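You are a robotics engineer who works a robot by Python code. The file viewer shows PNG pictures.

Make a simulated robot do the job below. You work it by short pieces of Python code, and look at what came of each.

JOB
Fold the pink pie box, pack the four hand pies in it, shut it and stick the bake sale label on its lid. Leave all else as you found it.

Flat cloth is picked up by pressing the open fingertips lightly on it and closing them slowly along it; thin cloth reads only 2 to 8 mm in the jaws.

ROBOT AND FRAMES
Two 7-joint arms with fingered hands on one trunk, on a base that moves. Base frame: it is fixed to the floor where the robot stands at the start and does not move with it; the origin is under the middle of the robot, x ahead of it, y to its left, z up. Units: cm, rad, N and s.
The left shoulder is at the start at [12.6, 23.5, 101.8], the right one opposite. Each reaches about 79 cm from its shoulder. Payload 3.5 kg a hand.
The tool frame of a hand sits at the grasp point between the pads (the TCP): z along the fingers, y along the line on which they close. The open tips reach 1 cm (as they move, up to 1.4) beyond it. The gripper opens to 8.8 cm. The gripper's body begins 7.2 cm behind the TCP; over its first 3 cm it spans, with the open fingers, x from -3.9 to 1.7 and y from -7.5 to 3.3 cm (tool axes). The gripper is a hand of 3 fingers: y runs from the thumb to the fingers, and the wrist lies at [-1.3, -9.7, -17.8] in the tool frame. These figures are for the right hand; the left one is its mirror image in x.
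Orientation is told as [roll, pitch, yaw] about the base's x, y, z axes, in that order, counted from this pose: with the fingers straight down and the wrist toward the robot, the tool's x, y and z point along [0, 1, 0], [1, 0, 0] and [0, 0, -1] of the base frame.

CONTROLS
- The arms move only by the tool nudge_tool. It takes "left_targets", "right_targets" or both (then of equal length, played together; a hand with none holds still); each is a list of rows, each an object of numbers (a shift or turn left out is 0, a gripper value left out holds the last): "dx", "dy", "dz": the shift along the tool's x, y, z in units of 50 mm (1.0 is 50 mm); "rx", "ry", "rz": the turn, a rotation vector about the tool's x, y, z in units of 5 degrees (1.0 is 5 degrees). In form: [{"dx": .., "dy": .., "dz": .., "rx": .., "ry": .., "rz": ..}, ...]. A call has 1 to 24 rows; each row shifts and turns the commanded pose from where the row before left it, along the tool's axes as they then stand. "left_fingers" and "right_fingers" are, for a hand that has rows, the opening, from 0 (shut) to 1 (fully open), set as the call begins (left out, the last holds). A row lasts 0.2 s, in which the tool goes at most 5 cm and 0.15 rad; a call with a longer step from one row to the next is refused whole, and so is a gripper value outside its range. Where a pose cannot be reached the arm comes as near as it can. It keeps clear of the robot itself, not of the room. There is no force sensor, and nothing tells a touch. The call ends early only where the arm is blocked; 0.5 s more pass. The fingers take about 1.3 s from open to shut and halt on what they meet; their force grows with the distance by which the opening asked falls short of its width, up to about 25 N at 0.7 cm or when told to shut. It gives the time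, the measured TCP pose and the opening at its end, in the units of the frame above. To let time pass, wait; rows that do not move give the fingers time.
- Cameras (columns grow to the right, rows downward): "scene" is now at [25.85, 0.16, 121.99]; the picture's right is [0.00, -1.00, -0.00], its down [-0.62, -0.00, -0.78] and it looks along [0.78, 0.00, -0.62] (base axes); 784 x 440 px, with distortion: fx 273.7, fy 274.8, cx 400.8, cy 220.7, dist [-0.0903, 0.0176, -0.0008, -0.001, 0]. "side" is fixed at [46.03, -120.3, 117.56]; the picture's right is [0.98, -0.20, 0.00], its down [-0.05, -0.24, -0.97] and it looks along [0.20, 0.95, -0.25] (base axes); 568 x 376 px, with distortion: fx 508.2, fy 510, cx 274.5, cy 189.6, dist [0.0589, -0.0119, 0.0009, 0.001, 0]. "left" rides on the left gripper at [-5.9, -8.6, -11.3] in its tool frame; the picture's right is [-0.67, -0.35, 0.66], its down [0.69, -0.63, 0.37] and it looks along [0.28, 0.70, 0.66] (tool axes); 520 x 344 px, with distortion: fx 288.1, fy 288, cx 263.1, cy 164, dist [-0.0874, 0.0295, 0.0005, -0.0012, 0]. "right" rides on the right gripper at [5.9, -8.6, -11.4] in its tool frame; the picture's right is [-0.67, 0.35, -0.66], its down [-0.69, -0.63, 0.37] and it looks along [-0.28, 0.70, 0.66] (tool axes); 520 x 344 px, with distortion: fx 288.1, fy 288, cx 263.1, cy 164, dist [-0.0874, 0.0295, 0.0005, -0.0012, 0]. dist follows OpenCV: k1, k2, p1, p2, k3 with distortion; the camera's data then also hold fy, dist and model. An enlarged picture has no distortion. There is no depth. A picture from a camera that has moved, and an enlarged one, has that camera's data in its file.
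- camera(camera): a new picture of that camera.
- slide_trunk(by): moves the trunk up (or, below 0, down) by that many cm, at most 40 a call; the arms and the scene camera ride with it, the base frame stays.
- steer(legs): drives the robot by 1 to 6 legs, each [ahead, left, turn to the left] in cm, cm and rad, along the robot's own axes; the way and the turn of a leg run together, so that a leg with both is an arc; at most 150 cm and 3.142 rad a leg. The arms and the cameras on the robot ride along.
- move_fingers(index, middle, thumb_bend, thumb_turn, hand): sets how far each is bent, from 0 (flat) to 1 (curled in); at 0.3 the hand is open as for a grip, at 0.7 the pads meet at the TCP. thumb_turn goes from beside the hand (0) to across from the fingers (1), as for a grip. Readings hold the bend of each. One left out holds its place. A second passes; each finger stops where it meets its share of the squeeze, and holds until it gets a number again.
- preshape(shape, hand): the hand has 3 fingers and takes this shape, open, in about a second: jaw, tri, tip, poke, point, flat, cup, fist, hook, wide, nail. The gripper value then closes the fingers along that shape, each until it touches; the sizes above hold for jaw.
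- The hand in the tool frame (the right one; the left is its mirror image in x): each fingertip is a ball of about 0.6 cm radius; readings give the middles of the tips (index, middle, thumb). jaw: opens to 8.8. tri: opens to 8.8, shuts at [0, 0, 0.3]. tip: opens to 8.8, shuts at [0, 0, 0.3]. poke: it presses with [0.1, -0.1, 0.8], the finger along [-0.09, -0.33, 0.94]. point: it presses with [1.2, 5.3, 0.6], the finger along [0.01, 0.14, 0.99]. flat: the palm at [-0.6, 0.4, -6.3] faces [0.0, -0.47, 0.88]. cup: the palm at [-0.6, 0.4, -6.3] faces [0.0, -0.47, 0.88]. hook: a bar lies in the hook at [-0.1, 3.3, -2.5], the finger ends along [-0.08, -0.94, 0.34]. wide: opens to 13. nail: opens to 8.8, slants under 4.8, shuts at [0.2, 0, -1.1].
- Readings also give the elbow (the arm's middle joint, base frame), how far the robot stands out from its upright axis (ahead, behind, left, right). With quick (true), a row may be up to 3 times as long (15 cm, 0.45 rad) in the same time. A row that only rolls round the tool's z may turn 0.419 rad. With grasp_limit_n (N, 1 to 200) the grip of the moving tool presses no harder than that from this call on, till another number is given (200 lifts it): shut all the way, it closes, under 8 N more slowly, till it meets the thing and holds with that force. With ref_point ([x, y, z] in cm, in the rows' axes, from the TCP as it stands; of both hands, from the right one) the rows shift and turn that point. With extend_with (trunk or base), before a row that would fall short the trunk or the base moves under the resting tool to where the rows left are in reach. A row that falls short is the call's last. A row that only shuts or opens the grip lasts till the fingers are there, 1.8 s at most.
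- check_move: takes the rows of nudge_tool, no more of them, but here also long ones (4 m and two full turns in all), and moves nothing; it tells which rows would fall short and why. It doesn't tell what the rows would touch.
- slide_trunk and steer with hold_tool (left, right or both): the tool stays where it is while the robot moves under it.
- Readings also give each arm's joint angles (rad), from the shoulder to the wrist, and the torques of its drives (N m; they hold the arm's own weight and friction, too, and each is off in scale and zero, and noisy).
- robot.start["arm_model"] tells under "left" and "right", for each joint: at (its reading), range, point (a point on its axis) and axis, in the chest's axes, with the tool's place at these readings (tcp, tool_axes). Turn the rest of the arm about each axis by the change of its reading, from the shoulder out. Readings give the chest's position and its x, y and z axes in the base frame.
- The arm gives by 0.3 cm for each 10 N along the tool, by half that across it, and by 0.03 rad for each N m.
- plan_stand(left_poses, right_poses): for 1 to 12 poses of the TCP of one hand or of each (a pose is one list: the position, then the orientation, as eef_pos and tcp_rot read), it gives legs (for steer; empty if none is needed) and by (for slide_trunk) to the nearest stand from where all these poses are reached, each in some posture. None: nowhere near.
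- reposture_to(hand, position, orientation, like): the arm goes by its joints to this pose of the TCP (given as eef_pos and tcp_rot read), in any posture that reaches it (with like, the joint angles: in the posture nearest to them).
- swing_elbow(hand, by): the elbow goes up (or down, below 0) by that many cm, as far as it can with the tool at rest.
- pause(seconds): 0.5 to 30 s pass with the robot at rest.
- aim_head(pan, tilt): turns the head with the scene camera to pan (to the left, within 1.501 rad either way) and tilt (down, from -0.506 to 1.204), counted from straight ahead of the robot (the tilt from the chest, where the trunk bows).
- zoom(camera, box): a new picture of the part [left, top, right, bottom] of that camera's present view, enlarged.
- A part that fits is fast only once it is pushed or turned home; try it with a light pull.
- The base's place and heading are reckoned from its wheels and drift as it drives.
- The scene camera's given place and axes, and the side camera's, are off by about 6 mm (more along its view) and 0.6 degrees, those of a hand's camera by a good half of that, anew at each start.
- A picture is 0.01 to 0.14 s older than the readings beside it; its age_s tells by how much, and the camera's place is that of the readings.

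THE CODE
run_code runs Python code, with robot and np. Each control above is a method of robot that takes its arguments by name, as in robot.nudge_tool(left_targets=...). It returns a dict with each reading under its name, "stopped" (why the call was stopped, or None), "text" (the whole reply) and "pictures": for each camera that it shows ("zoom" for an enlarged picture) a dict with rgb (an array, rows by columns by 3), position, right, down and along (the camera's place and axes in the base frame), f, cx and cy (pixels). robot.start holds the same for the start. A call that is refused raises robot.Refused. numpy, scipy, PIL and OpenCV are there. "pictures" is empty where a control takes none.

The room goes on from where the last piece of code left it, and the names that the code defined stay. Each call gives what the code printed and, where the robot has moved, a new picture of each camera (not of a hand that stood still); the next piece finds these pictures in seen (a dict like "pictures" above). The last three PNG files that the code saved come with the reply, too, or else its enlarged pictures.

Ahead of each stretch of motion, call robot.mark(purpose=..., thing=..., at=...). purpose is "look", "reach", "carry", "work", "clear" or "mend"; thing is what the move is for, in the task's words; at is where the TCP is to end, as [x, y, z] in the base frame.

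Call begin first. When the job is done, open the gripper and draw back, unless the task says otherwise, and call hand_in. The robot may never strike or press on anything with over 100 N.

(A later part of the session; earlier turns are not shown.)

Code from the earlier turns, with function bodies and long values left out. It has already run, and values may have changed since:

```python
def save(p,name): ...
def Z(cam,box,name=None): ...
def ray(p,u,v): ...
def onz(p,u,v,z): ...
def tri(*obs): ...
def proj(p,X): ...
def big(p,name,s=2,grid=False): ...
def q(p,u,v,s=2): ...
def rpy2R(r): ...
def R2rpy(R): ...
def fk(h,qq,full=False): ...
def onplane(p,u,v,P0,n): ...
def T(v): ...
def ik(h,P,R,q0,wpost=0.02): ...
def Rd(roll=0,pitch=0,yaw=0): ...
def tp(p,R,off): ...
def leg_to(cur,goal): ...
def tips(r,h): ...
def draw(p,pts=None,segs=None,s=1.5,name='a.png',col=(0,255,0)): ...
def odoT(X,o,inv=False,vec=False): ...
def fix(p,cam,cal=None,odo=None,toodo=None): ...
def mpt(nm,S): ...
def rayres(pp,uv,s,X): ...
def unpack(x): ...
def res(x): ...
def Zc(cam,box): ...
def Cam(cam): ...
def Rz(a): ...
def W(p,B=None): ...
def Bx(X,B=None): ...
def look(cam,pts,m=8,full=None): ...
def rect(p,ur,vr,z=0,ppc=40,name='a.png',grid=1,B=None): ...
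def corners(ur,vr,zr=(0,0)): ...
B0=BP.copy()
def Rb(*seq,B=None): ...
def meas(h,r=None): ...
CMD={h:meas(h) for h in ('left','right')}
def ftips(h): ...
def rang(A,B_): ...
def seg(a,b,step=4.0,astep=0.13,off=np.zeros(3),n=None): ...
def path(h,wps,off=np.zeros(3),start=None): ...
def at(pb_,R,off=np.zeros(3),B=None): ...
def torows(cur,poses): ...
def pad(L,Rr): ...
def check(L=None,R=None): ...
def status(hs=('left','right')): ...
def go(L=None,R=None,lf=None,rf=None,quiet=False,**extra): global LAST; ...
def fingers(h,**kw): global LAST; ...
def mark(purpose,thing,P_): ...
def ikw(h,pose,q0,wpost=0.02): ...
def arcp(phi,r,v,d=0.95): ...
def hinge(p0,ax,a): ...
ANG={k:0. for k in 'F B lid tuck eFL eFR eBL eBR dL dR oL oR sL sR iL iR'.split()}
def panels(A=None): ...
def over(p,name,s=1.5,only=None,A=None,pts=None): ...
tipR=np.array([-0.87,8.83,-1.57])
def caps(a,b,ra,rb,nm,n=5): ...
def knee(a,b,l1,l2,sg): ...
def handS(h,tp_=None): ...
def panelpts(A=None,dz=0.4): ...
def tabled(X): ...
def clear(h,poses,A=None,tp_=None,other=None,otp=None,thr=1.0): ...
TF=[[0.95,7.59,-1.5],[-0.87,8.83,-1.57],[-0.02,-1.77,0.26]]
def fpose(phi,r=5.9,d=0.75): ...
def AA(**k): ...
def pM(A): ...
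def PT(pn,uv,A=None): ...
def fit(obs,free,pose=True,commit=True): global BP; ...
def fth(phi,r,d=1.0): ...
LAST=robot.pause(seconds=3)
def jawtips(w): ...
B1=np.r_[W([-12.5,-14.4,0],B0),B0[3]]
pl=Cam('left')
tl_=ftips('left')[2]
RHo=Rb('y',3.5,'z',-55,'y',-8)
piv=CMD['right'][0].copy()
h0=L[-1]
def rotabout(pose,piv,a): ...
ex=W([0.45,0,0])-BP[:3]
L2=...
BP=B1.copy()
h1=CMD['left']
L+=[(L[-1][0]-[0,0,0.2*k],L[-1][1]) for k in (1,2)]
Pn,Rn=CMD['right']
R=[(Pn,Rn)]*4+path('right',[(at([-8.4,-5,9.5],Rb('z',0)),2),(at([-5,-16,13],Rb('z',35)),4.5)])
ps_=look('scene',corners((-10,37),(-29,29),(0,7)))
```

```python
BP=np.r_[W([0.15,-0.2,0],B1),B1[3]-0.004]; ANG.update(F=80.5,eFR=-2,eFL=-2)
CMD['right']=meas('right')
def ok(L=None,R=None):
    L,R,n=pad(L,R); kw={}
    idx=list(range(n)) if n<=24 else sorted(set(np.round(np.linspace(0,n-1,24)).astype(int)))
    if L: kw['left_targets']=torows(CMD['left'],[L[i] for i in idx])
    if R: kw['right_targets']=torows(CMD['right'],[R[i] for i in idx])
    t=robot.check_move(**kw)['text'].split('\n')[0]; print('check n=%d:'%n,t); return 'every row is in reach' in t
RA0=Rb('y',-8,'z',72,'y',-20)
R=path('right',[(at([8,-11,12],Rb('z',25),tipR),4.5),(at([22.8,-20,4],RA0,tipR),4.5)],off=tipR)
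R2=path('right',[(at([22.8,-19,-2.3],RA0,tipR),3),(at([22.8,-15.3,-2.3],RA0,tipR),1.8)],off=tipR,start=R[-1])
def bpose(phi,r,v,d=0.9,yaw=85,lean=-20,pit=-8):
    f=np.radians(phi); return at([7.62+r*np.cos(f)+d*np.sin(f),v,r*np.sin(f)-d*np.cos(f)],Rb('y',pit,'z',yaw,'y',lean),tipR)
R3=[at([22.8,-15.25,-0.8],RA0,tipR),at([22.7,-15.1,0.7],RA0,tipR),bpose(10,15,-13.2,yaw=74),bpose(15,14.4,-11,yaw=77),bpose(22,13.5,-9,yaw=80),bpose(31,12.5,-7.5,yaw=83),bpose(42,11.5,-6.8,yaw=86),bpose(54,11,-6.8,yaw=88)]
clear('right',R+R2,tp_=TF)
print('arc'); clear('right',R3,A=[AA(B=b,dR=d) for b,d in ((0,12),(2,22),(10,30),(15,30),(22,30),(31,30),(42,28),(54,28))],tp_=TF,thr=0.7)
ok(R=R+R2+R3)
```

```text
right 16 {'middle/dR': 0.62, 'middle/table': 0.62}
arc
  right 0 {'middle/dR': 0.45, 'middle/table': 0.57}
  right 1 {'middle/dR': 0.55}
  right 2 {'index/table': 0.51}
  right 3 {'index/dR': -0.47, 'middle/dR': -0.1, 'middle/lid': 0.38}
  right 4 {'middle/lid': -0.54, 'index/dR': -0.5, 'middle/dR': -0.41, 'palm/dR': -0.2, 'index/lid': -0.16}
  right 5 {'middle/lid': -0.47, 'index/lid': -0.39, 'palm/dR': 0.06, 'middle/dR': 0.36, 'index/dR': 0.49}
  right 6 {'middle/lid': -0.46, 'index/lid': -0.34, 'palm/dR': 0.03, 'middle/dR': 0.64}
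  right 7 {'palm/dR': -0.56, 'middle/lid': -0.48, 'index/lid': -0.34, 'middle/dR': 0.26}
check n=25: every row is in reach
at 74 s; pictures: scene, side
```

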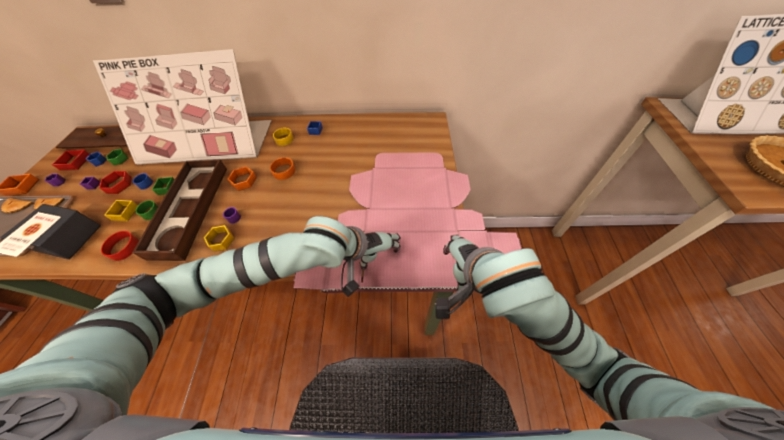

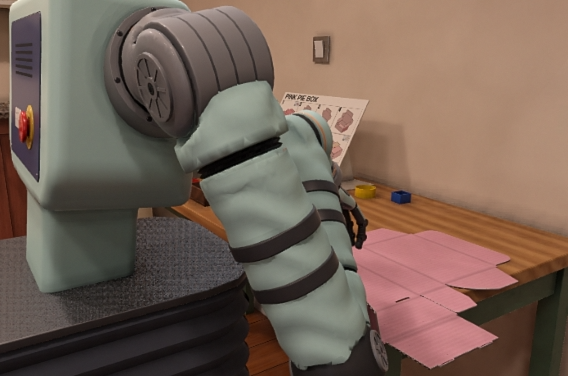

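```python
mark('reach','pink pie box lid',R2[-1][0])
fingers('right',index=0,middle=0,thumb_bend=0.6,thumb_turn=1)
go(R=R)
print(ftips('right'))
```

```text
right [0.0, 0.0, 0.64, 1.0] [[0.93, 8.15, -2.15], [-0.89, 8.88, -1.68], [0.34, -1.77, 0.22]] None
t 78.7
left tcp [0.19 7.43 0.84] err [-0.01 -0.39  0.48] [ 0.2 -0.2  0.5] w 7.05 bend [0.39, 0.38, 0.37, 0.99]
   tips [[2.08, 3.81, 0.52], [3.19, 4.47, 0.75], [-2.08, 11.14, 0.57]] tq [2.96, 4.69, -0.99, -1.64, 0.31, -0.82, -0.08] q [0.7, 0.72, -1.01, 2.02, 0.89, -1.2, 0.64] elb [-17.  42.  19.]
right tcp [ 20.52 -28.02   0.33] err [ 0.02 -0.18  0.13] [ 0.1  0.2 -0.2] w 8.65 bend [0.0, 0.0, 0.64, 1.0]
   tips [[20.87, -20.35, 3.93], [22.9, -20.14, 4.06], [19.83, -29.63, -0.43]] tq [8.52, 7.23, 2.74, 3.74, 0.37, 0.2, -0.01] q [0.76, 0.62, -0.2, 0.83, 1.96, -1.3, -1.39] elb [-16. -36.  20.]
[[ 0.93  8.15 -2.15]
 [-0.86  8.87 -1.48]
 [ 0.36 -1.86  0.22]]
at 79 s; pictures: scene, right, side
```

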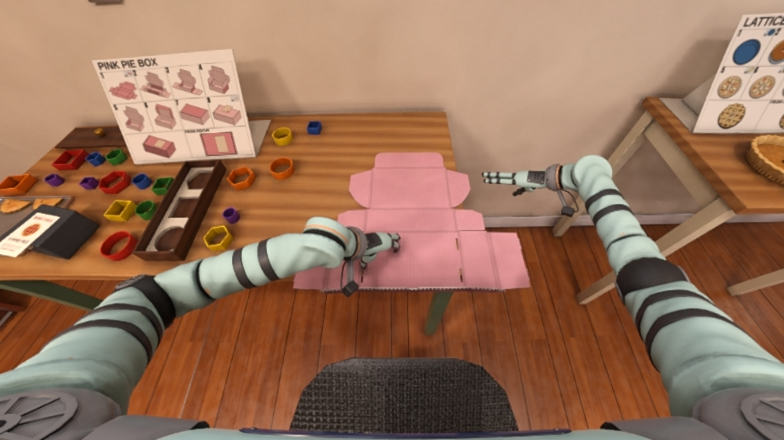

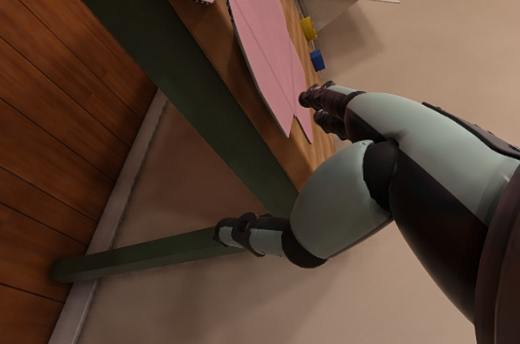

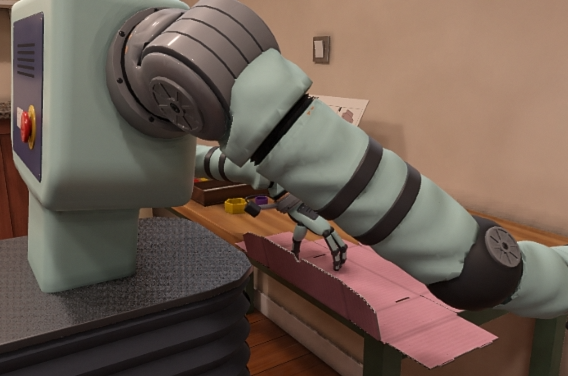

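```python
R2=path('right',[(at([22.8,-18.8,-2.3],RA0,tipR),3),(at([22.8,-15.1,-2.3],RA0,tipR),1.8)],off=tipR)
R3=[at([22.8,-15.1,-0.8],RA0,tipR),at([22.7,-15.0,0.7],Rb('y',-10,'z',72,'y',-20),tipR),bpose(10,15,-13.2,yaw=74,pit=-13),bpose(15,14.4,-11,yaw=77,pit=-16),bpose(22,13.5,-9,yaw=80,pit=-18),bpose(31,12.5,-7.8,yaw=83,pit=-18),bpose(42,11.5,-7.2,yaw=86,pit=-16),bpose(54,11,-7.2,yaw=88,pit=-13)]
clear('right',R3,A=[AA(B=b,dR=d) for b,d in ((0,12),(2,22),(10,25),(15,25),(22,25),(31,25),(42,25),(54,25))],thr=0.5)
if ok(R=R2+R3):
    mark('work','pink pie box back wall',R3[-1][0])
    go(R=R2+R3)
    ps_=look('scene',corners((-10,30),(-29,29),(0,24))); over(ps_,'a.png',A=AA(B=58,dR=20))
```

```text
right 0 {'middle/dR': 0.42, 'middle/table': 0.37}
  right 3 {'index/dR': -0.47, 'middle/dR': 0.25}
  right 4 {'index/dR': -0.58, 'middle/dR': -0.48, 'index/lid': -0.44, 'palm/dR': -0.37, 'middle/lid': -0.28}
  right 5 {'palm/dR': -0.65, 'middle/lid': -0.5, 'middle/dR': -0.46, 'index/lid': -0.35, 'index/dR': -0.32}
  right 6 {'palm/dR': -0.65, 'middle/lid': -0.52, 'index/lid': -0.33, 'middle/dR': -0.22, 'index/dR': 0.1}
  right 7 {'palm/dR': -0.82, 'middle/lid': -0.46, 'middle/dR': -0.29, 'index/lid': -0.05, 'index/dR': 0.32}
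check n=14: every row is in reach
t 82.4
left tcp [0.28 7.44 0.98] err [ 0.08 -0.38  0.62] [-0.  -0.2  0.4] w 7.05 bend [0.39, 0.38, 0.37, 0.99]
   tips [[2.16, 3.82, 0.67], [3.27, 4.47, 0.9], [-1.91, 11.21, 0.75]] tq [3.64, 5.26, -0.34, -2.29, 0.11, -1.18, -0.03] q [0.7, 0.72, -1.01, 2.02, 0.89, -1.19, 0.63] elb [-17.  42.  19.]
right tcp [ 15.03 -15.46   4.38] err [ 0.1  -0.04 -0.29] [ 0.1  0.2 -0.3] w 9.92 bend [0.0, 0.0, 0.7, 1.0]
   tips [[12.8, -7.66, 8.74], [14.95, -7.2, 8.23], [14.82, -17.39, 3.52]] tq [8.49, 4.7, 3.85, 4.12, 0.59, 0.25, -0.01] q [0.68, 0.6, -0.33, 1.31, 1.91, -1.38, -1.13] elb [-17. -36.  18.]
at 82 s; pictures: scene, right, side, a.png
```

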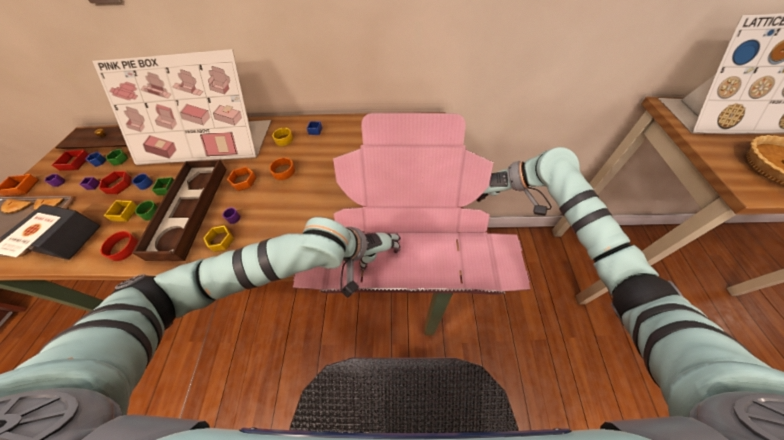

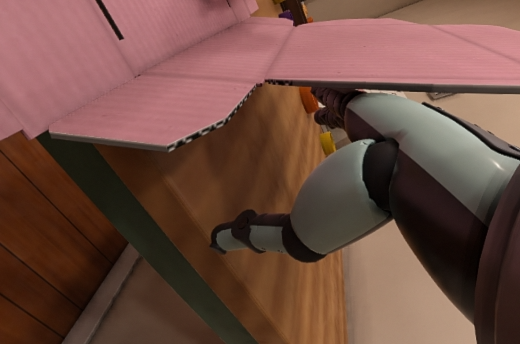

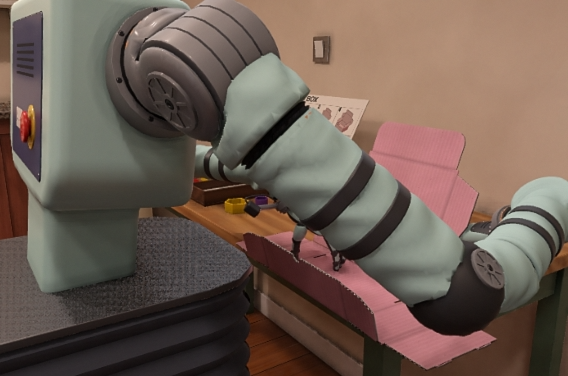

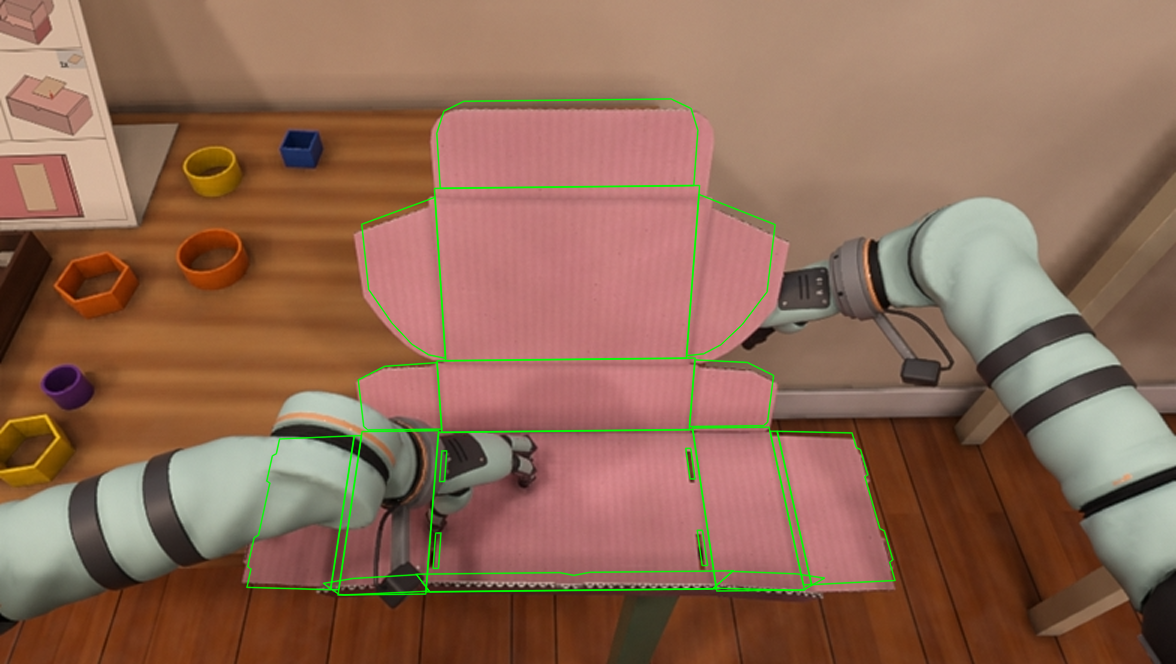

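```python
ANG.update(B=62,dR=10)
fit([(ps_,1.5,[('lid',(29.6,10.72),(432,198)),('lid',(29.6,-10.72),(710,197)),('dL',(26.8,16.9),(355,236)),('dR',(26.8,-16.9),(789,242)),('eBL',(12.97,18.7),(357,384)),('eBR',(12.97,-18.7),(777,382)),('B',(14.72,-11.5),(699,360)),('iR',(7.08,-26.5),(854,435)),('iR',(-7.08,-26.5),(895,587)),('iL',(-7.08,26.5),(243,581)),('base',(5.62,-11.15),(692,451)),('base',(-5.62,-11.15),(705,567))])],['B','lid','dR','oR'],commit=False)
plan=[(66,10.2,-7.2,89,-20,-11),(78,9.3,-7.2,90,-20,-8),(89,8.6,-7.2,90,-20,-6),(99,8.0,-7.2,90,-20,-5),(108,7.6,-7.2,90,-22,-5),(115,7.4,-7.2,90,-25,-5),(121,7.3,-7.2,90,-28,-5)]
def bpose2(phi,r,v,yaw,lean,pit,d=0.9):
    # place so that the finger nearest to the panel lies d behind its inner face
    R=Rb('y',pit,'z',yaw,'y',lean); f=np.radians(phi); n=np.array([np.sin(f),0,-np.cos(f)])
    t=ftips('right')[:2]@(Rz(-BP[3])@R).T; sh=max(0,(t[1]-t[0])@n)
    return at(np.array([7.62+r*np.cos(f),v,r*np.sin(f)])+n*(d+sh),R,ftips('right')[1])
R4=[bpose2(*x) for x in plan]
clear('right',R4,A=[AA(B=x[0],lid=0,dR=8) for x in plan],thr=0.7)
for b in (112,116,120): clear('left',[CMD['left']],A=AA(B=b),thr=1.0)
ok(R=R4)
```

```text
pose in T [-12.44 -14.6    0.  ] rot -1.0 {'B': 64.9, 'lid': 4.0, 'dR': 17.5, 'oR': 0.1} res [0.09 0.15 0.2  0.01 0.26 0.09 0.33 0.11 0.16 0.35 0.3  0.11]
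  right 0 {'palm/dR': -0.69, 'index/lid': -0.55, 'index/dR': -0.49, 'middle/dR': 0.44}
  right 1 {'palm/dR': -0.8, 'index/dR': -0.52, 'index/lid': -0.5}
  right 2 {'index/lid': -0.56, 'index/dR': -0.55, 'palm/dR': -0.49}
  right 3 {'index/lid': -0.33, 'index/dR': -0.21, 'palm/dR': -0.1}
  right 4 {'index/lid': -0.01, 'index/dR': 0.11, 'palm/dR': 0.25}
  right 5 {'index/dR': 0.17, 'index/lid': 0.2, 'palm/dR': 0.44}
  right 6 {'index/dR': 0.31, 'index/lid': 0.31, 'thumb/eBR': 0.51, 'palm/dR': 0.59}
  left 0 {'index/base': -0.48, 'thumb/base': -0.46, 'middle/base': -0.24, 'thumb/table': -0.26}
  left 0 {'index/base': -0.48, 'thumb/base': -0.46, 'middle/base': -0.24, 'wrist/dL': -0.13, 'flange/dL': 0.16, 'palm/lid': 0.7, 'middle/lid': 0.9, 'thumb/table': -0.26}
  left 0 {'wrist/dL': -1.24, 'flange/dL': -0.8, 'index/base': -0.48, 'thumb/base': -0.46, 'middle/base': -0.24, 'palm/lid': 0.06, 'flange/lid': 0.19, 'middle/lid': 0.26, 'middle/B': 0.62, 'palm/dL': 1.0, 'thumb/table': -0.26}
check n=7: every row is in reach
at 82 s; pictures: scene, side
```

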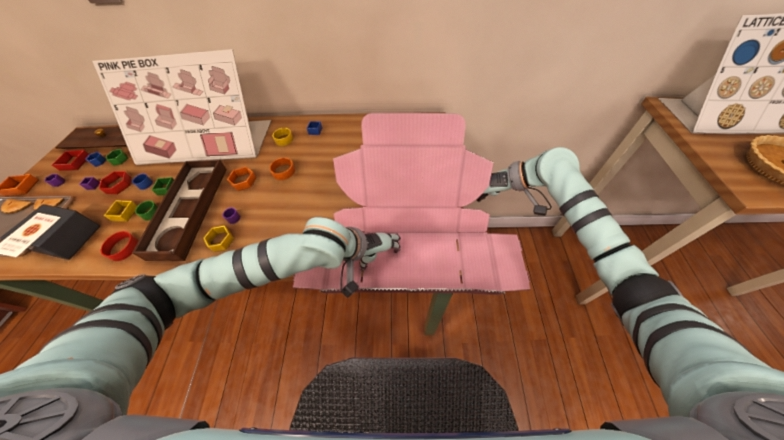

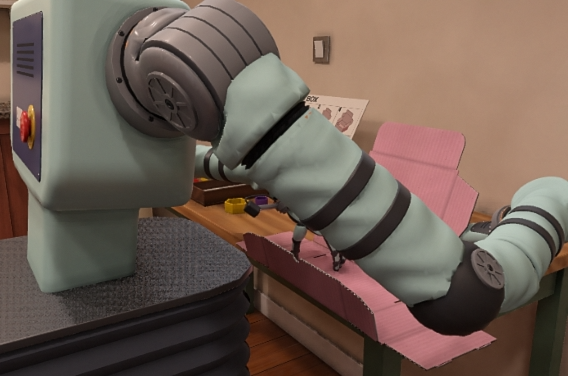

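```python
plan=[(68,10.2,-7.2,92,-18,-11),(79,9.3,-7.2,95,-16,-8),(90,8.5,-7.2,96,-16,-6),(100,7.8,-7.2,95,-18,-5),(109,7.4,-7.2,94,-21,-5),(116,7.2,-7.2,93,-24,-5),(122,7.1,-7.2,92,-27,-5)]
R4=[bpose2(*x) for x in plan]
if ok(R=R4):
    mark('work','pink pie box back wall',R4[-1][0])
    go(R=R4)
    ps_=look('scene',corners((-12,12),(-29,29),(0,27))); over(ps_,'a.png',A=AA(B=119,dR=8))
    p=Zc('side',[230,90,500,350]); over(p,'b.png',s=2,A=AA(B=119,dR=8),only=['B','lid','tuck','dR','eBR','oR','iR'])
    pr=Cam('right'); over(pr,'c.png',s=2,A=AA(B=119,dR=8),only=['B','lid','tuck','dR','eBR','oR','iR'])
```

```text
check n=7: every row is in reach
t 84.3
left tcp [0.3  7.46 0.98] err [ 0.1  -0.36  0.62] [-0.1 -0.1  0.2] w 7.05 bend [0.39, 0.38, 0.37, 0.99]
   tips [[1.97, 3.81, 0.74], [3.29, 4.48, 0.9], [-1.98, 11.24, 0.69]] tq [2.79, 6.34, 0.03, -2.1, -0.17, -1.06, -0.08] q [0.7, 0.73, -1.01, 2.02, 0.89, -1.19, 0.62] elb [-17.  42.  19.]
right tcp [  6.72 -16.04   5.08] err [ 0.06 -0.08  0.14] [ 0.3  0.  -0.5] w 8.71 bend [0.05, 0.0, 0.7, 1.0]
   tips [[4.94, -8.48, 6.8], [6.2, -7.29, 7.59], [6.66, -18.24, 4.32]] tq [5.34, 5.53, 3.25, 3.19, 0.25, -0.03, -0.15] q [0.42, 0.74, -0.34, 1.83, 1.64, -1.28, -0.94] elb [-25. -40.  16.]
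at 85 s; pictures: scene, right, side, a.png, b.png, c.png
```

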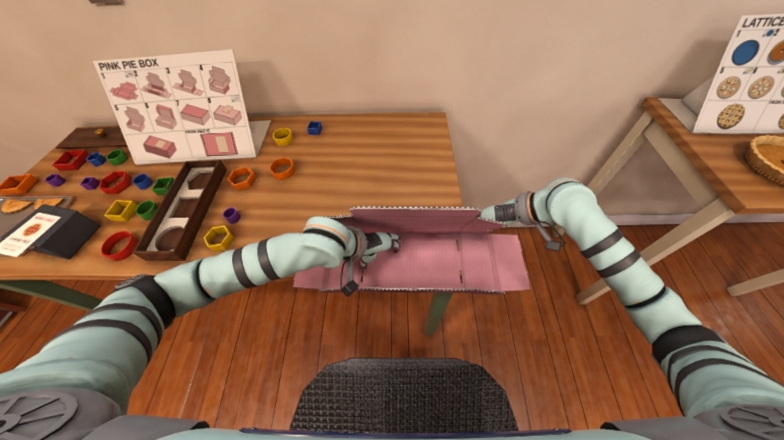

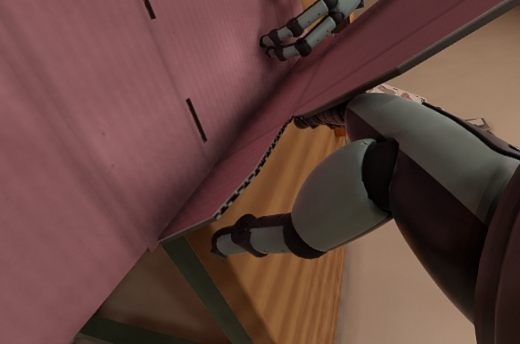

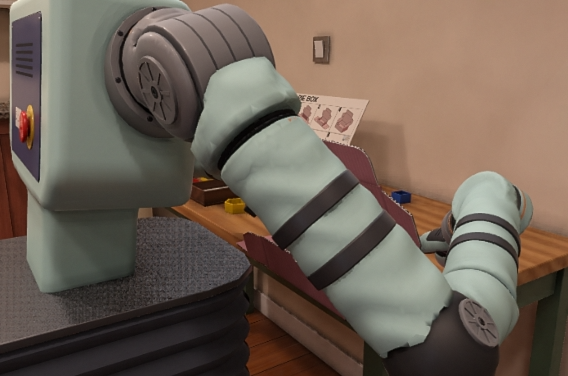

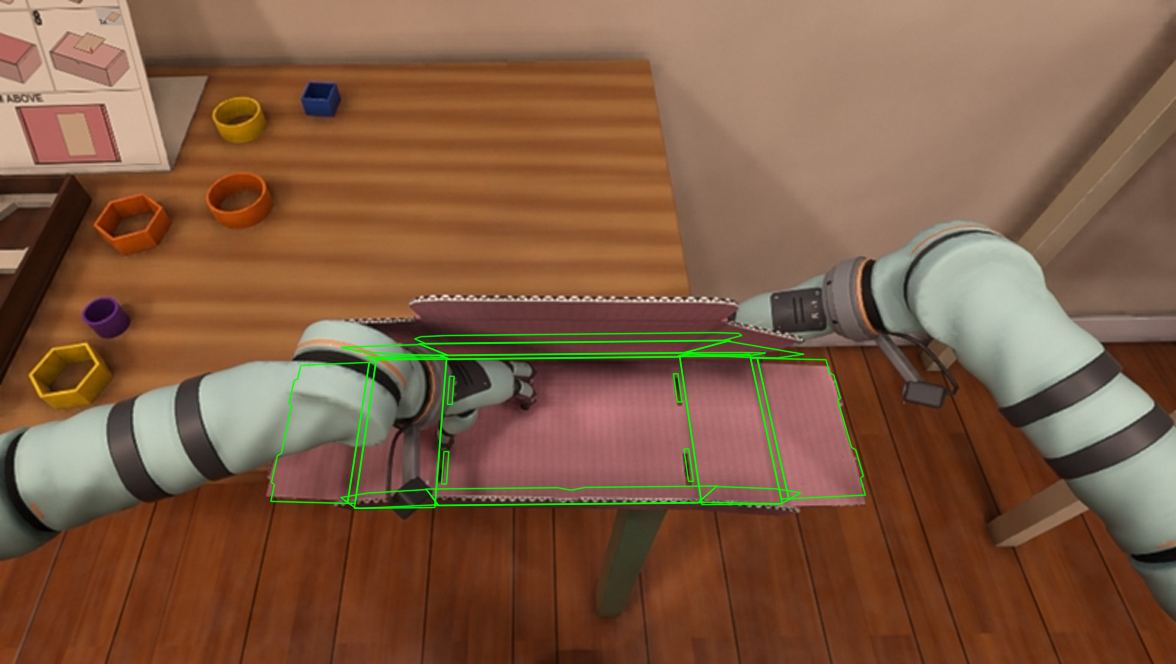

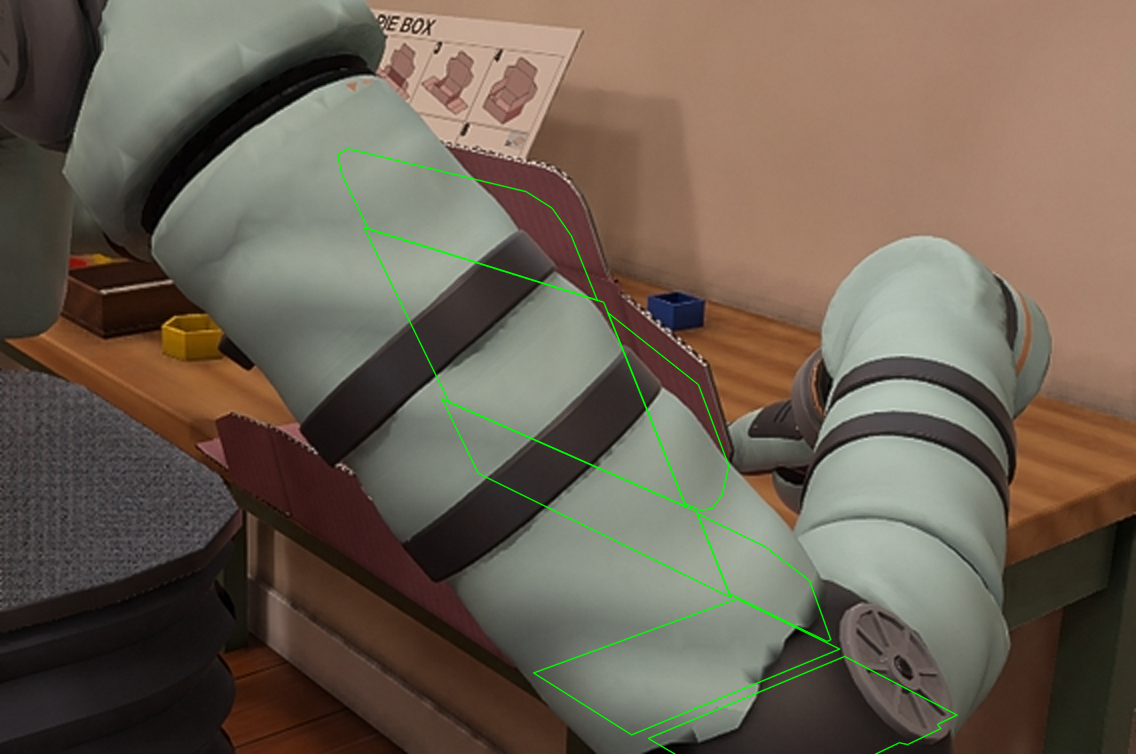

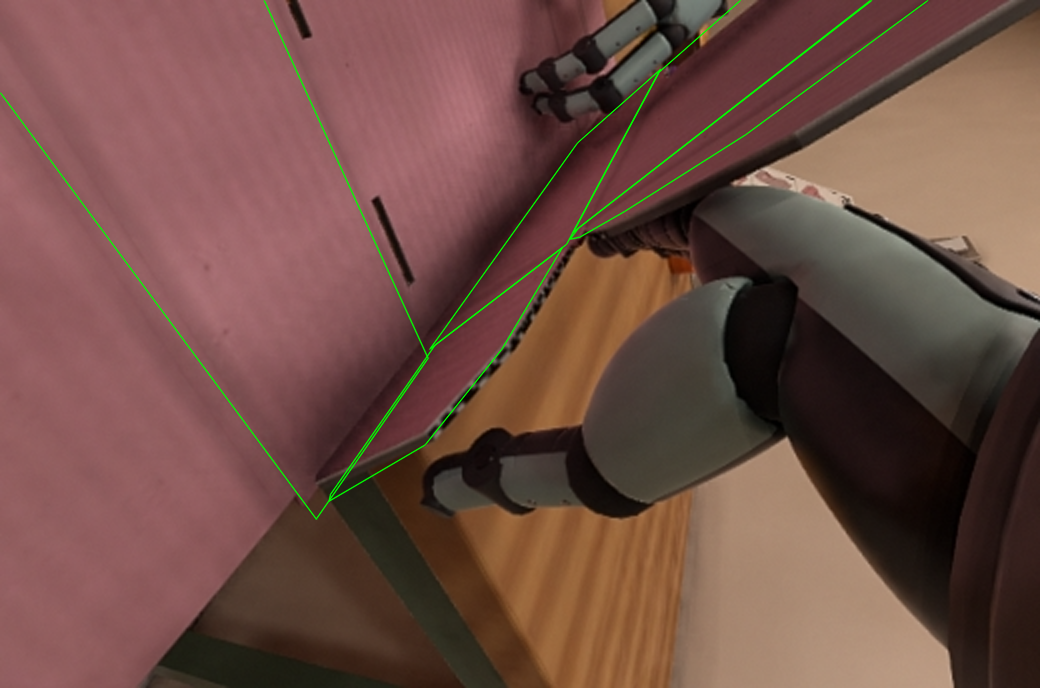

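```python
tm=np.array([-0.87,8.83,-1.57])
R5=[(CMD['right'][0]+(W([-0.5*k,0,-0.28*k])-BP[:3]),CMD['right'][1]) for k in (1,2)]
go(R=R5,quiet=True); t0=LAST['time']
LAST=robot.pause(seconds=10); status()
ps_=look('scene',corners((-12,12),(-29,29),(0,27))); over(ps_,'a.png',A=AA(B=124,lid=-5,dR=8))
p=Zc('side',[230,90,500,350]); over(p,'b.png',s=2,A=AA(B=124,lid=-5,dR=8),only=['B','lid','tuck','dR','eBR','oR','iR'])
pr=Cam('right'); over(pr,'c.png',s=2,A=AA(B=124,lid=-5,dR=8),only=['B','lid','tuck','dR','eBR','oR','iR'])
```

```text
left tcp [0.24 7.43 0.97] err [ 0.04 -0.39  0.61] [-0.3 -0.3  0.1] w 7.03 bend [0.39, 0.38, 0.37, 1.0]
   tips [[1.89, 3.78, 0.74], [3.22, 4.45, 0.91], [-1.95, 11.23, 0.65]] tq [3.42, 5.98, 0.7, -2.46, -0.37, -1.17, 0.02] q [0.7, 0.73, -1.01, 2.02, 0.89, -1.18, 0.62] elb [-17.  42.  19.]
right tcp [  5.56 -16.13   4.35] err [-0.09 -0.17 -0.03] [ 0.3  0.1 -0.6] w 9.49 bend [0.0, 0.0, 0.7, 1.0]
   tips [[3.02, -7.77, 7.03], [5.07, -7.38, 6.85], [5.38, -18.01, 3.72]] tq [4.94, 5.01, 2.89, 3.92, 0.48, -0.18, -0.21] q [0.38, 0.74, -0.34, 1.86, 1.62, -1.26, -0.94] elb [-26. -41.  17.]
at 96 s; pictures: scene, right, side, a.png, b.png, c.png
```

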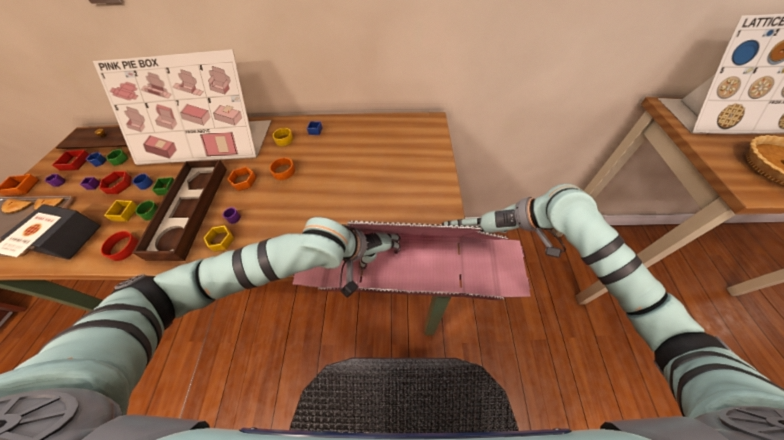

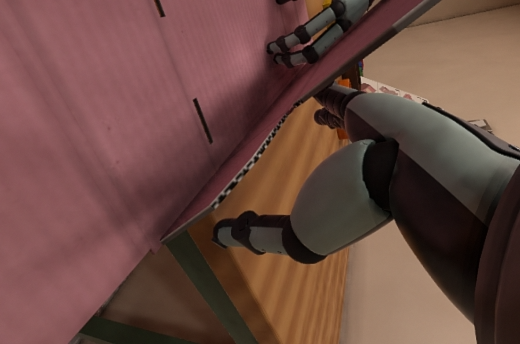

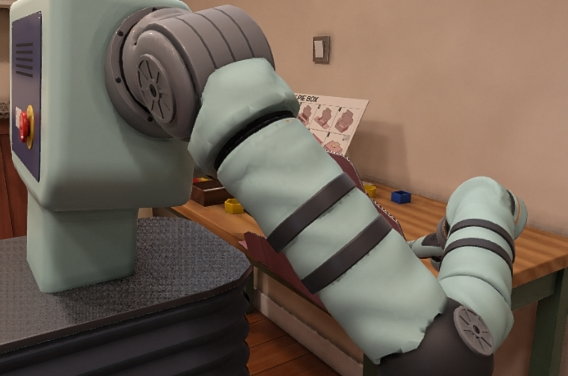

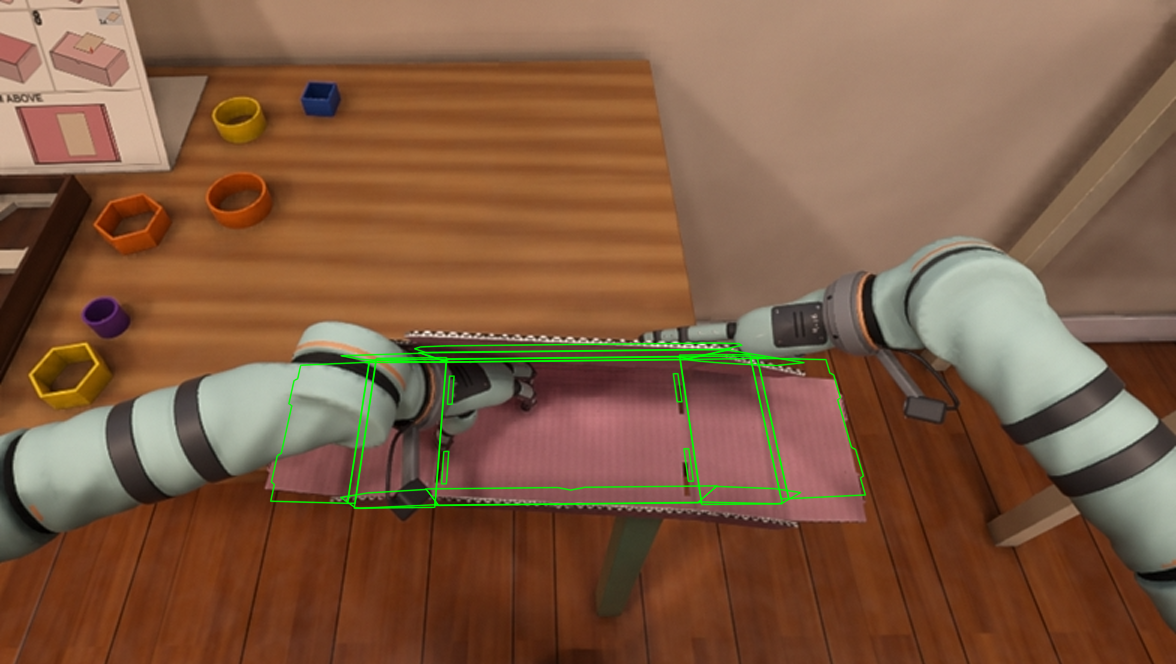

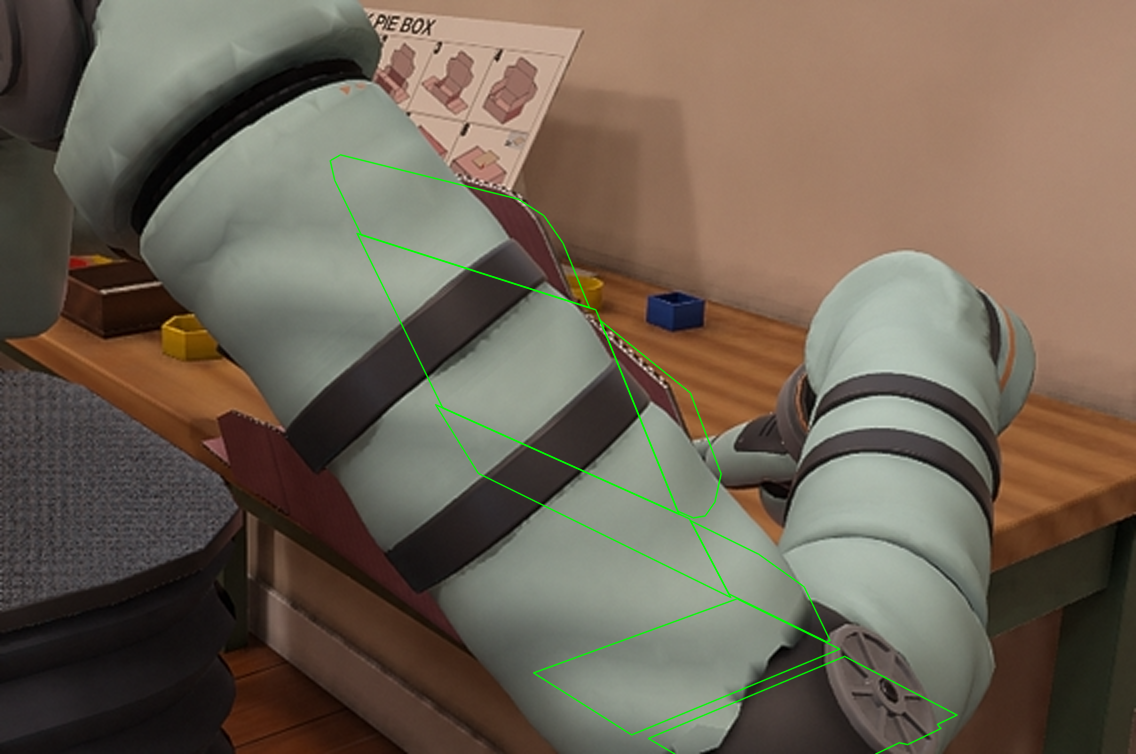

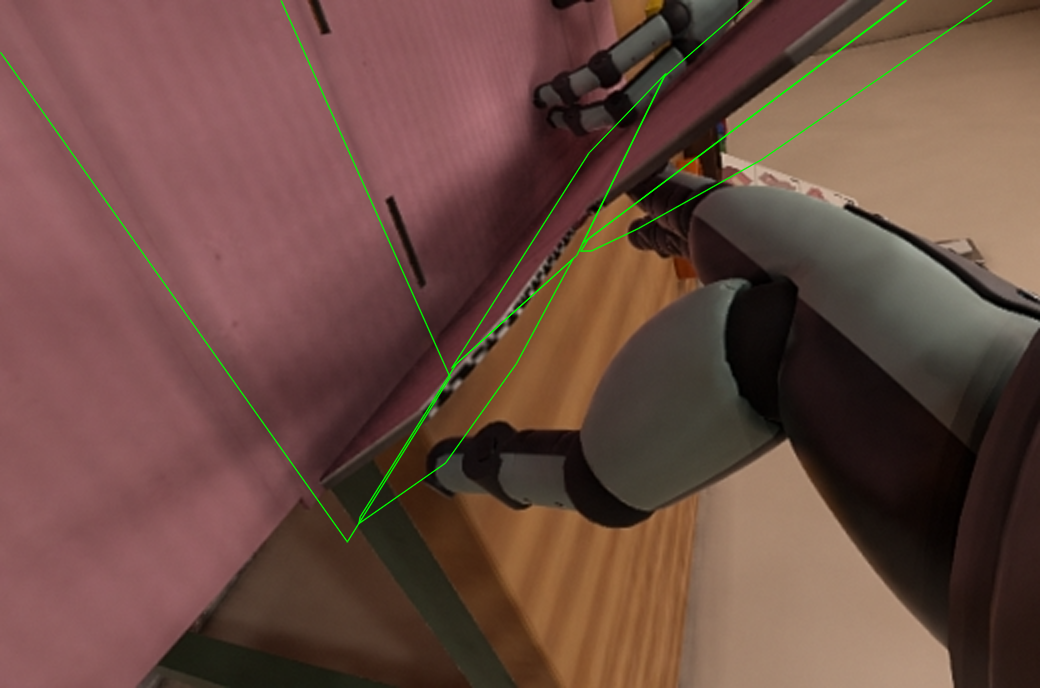

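```python
BPold=BP.copy(); ANG.update(B=123,lid=-4,dR=10)
fit([(ps_,1.5,[('iR',(7.08,-26.5),(833,378)),('iR',(-7.08,-26.5),(865,521)),('iL',(-7.08,26.5),(265,486)),('base',(2.47,-11.15),(681,413)),('base',(-2.47,-11.15),(684,463)),('base',(-5.62,-11.15),(688,496)),('dR',(26.8,-16.9),(803,374)),('eFR',(-12.97,-18.7,-.15),(797,524))]),
(pr,2,[('eBR',(12.97,-18.7,-.15),(428,416)),('eBR',(8.3,-18.7,-.15),(326,481)),('base',(5.62,-11.15),(421,288)),('base',(2.47,-11.15),(390,198)),('dR',(21.3,-16.9,-.15),(790,57))])],['B','lid','dR','F'])
Rr_=Rb('y',-5,'z',92,'y',-10)
R=path('right',[(at([8.5,-7.5,7.6],Rb('y',-5,'z',94,'y',-18),tm),1.6),(at([13.5,-9,7],Rr_,tm),1.8)],off=tm)
if ok(R=R):
    mark('clear','pink pie box back wall',R[-1][0])
    go(R=R); print(LAST['time']-t0)
    ps_=look('scene',corners((-12,16),(-29,29),(0,29))); over(ps_,'a.png',A=AA(B=78,lid=0,dR=8))
    p=Zc('side',[230,90,500,350]); over(p,'b.png',s=2,A=AA(B=78,lid=0,dR=8),only=['B','lid','tuck','dR','eBR','oR','iR'])
```

```text
pose in T [-12.95 -14.41   0.  ] rot -4.1 {'B': 120.4, 'lid': -4.0, 'dR': 11.0, 'F': 74.4} res [0.2  0.06 0.2  0.1  0.09 0.21 0.03 0.11 0.02 0.19 0.07 0.17 0.18]
check n=5: every row is in reach
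t 97.3
left tcp [0.35 7.3  0.97] err [ 0.07 -0.37  0.61] [-0.3 -0.2  0.1] w 7.04 bend [0.39, 0.38, 0.37, 0.99]
   tips [[2.31, 3.71, 0.74], [3.52, 4.52, 0.91], [-2.09, 10.93, 0.65]] tq [3.73, 5.93, 0.26, -2.58, -0.18, -1.13, -0.02] q [0.7, 0.73, -1.01, 2.02, 0.89, -1.18, 0.62] elb [-19.  41.  19.]
right tcp [ 13.1  -17.73   4.67] err [-0.25 -0.05  0.07] [ 0.   0.4 -0.5] w 8.65 bend [0.0, 0.0, 0.67, 1.0]
   tips [[11.54, -9.88, 7.24], [13.35, -8.98, 7.2], [12.88, -19.5, 4.23]] tq [7.59, 6.36, 4.25, 3.37, 0.29, 0.35, 0.0] q [0.69, 0.75, -0.44, 1.44, 1.93, -1.48, -0.82] elb [-14. -40.  20.]
11.899999999999991
at 97 s; pictures: scene, right, side, a.png, b.png
```

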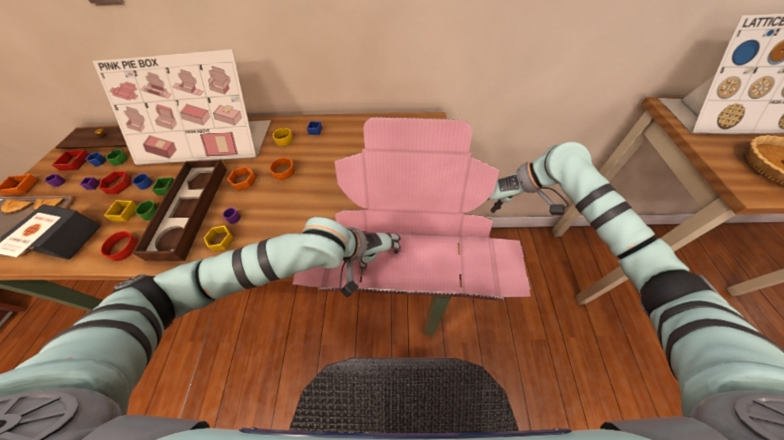

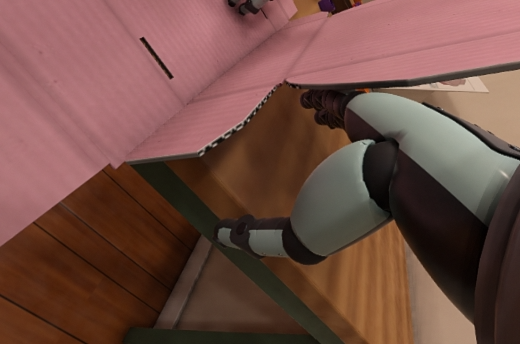

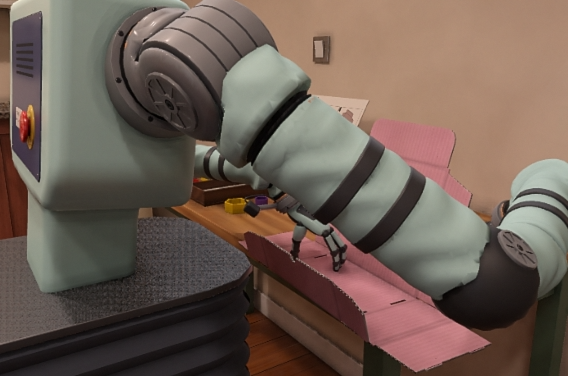

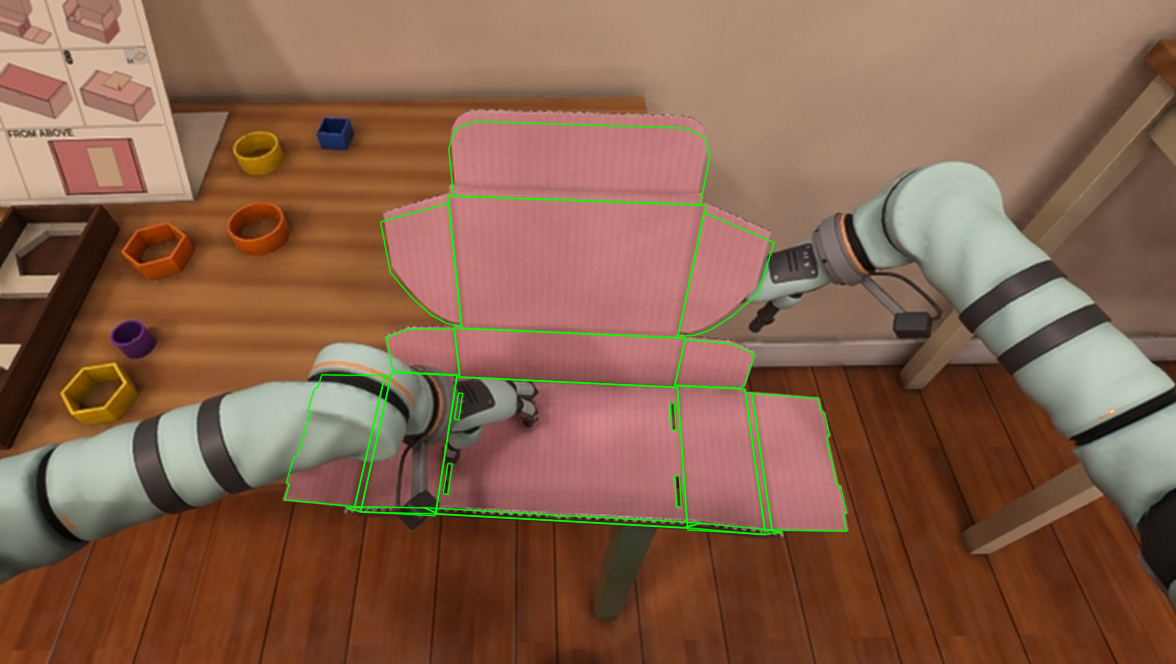

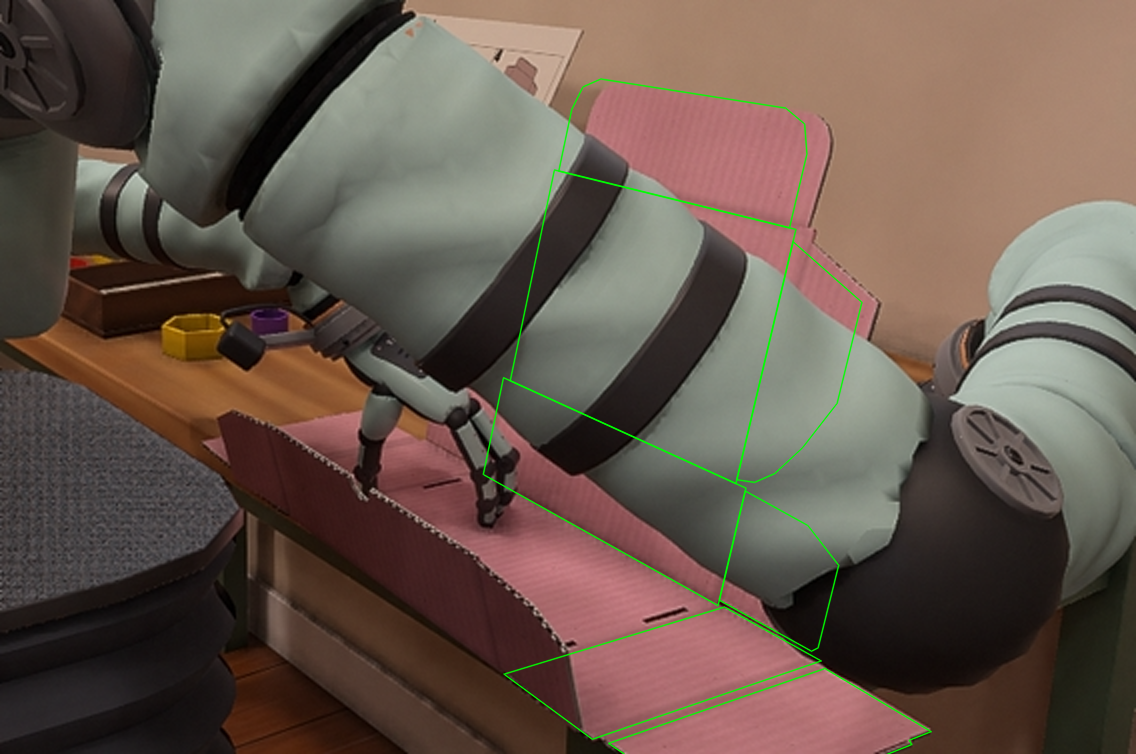

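```python
ANG.update(B=76,lid=0,dR=8,F=76)
pr=Cam('right')
fit([(ps_,1.5,[('iR',(7.08,-26.5),(819,398)),('iR',(-7.08,-26.5),(847,530)),('iL',(-7.08,26.5),(284,499)),('base',(2.47,-11.15),(674,430)),('base',(-5.62,-11.15),(679,507)),('dR',(26.8,-16.9),(770,233)),('dL',(26.8,16.9),(384,214)),('lid',(29.6,10.72),(449,191)),('eBR',(12.97,-18.7),(753,352)),('eBL',(12.97,18.7),(387,337)),('eFR',(-12.97,-18.7,-.15),(781,534))]),
(p,2,[('eFR',(-12.97,-18.7,-.15),(567,649)),('F',(-14.75,-11.5,-.15),(478,558)),('eFL',(-12.97,18.7,-.3),(219,420)),('iL',(-7.08,26.5),(202,441)),('iR',(7.08,-26.5),(931,729)),('base',(5.62,-11.15),(685,609)),('base',(2.47,-11.15),(645,621)),('lid',(29.6,-10.72,-.15),(813,229)),('dR',(26.8,-16.9,-.15),(880,303))])],['B','lid','dR','F','eFR','eFL','eBR','eBL','dL'])
over(pr,'c.png',s=2,only=['B','lid','tuck','dR','eBR','oR','iR','slotR1'])
```

```text
pose in T [-12.95 -14.42   0.  ] rot -4.1 {'B': 73.9, 'lid': 1.9, 'dR': 4.9, 'F': 75.9, 'eFR': -3.2, 'eFL': -3.0, 'eBR': 0.8, 'eBL': 2.2, 'dL': -3.2} res [0.12 0.06 0.07 0.05 0.08 0.08 0.03 0.15 0.08 0.15 0.09 0.06 0.03 0.22 0.26 0.09 0.15 0.12 0.21 0.07]
at 97 s; pictures: c.png
```

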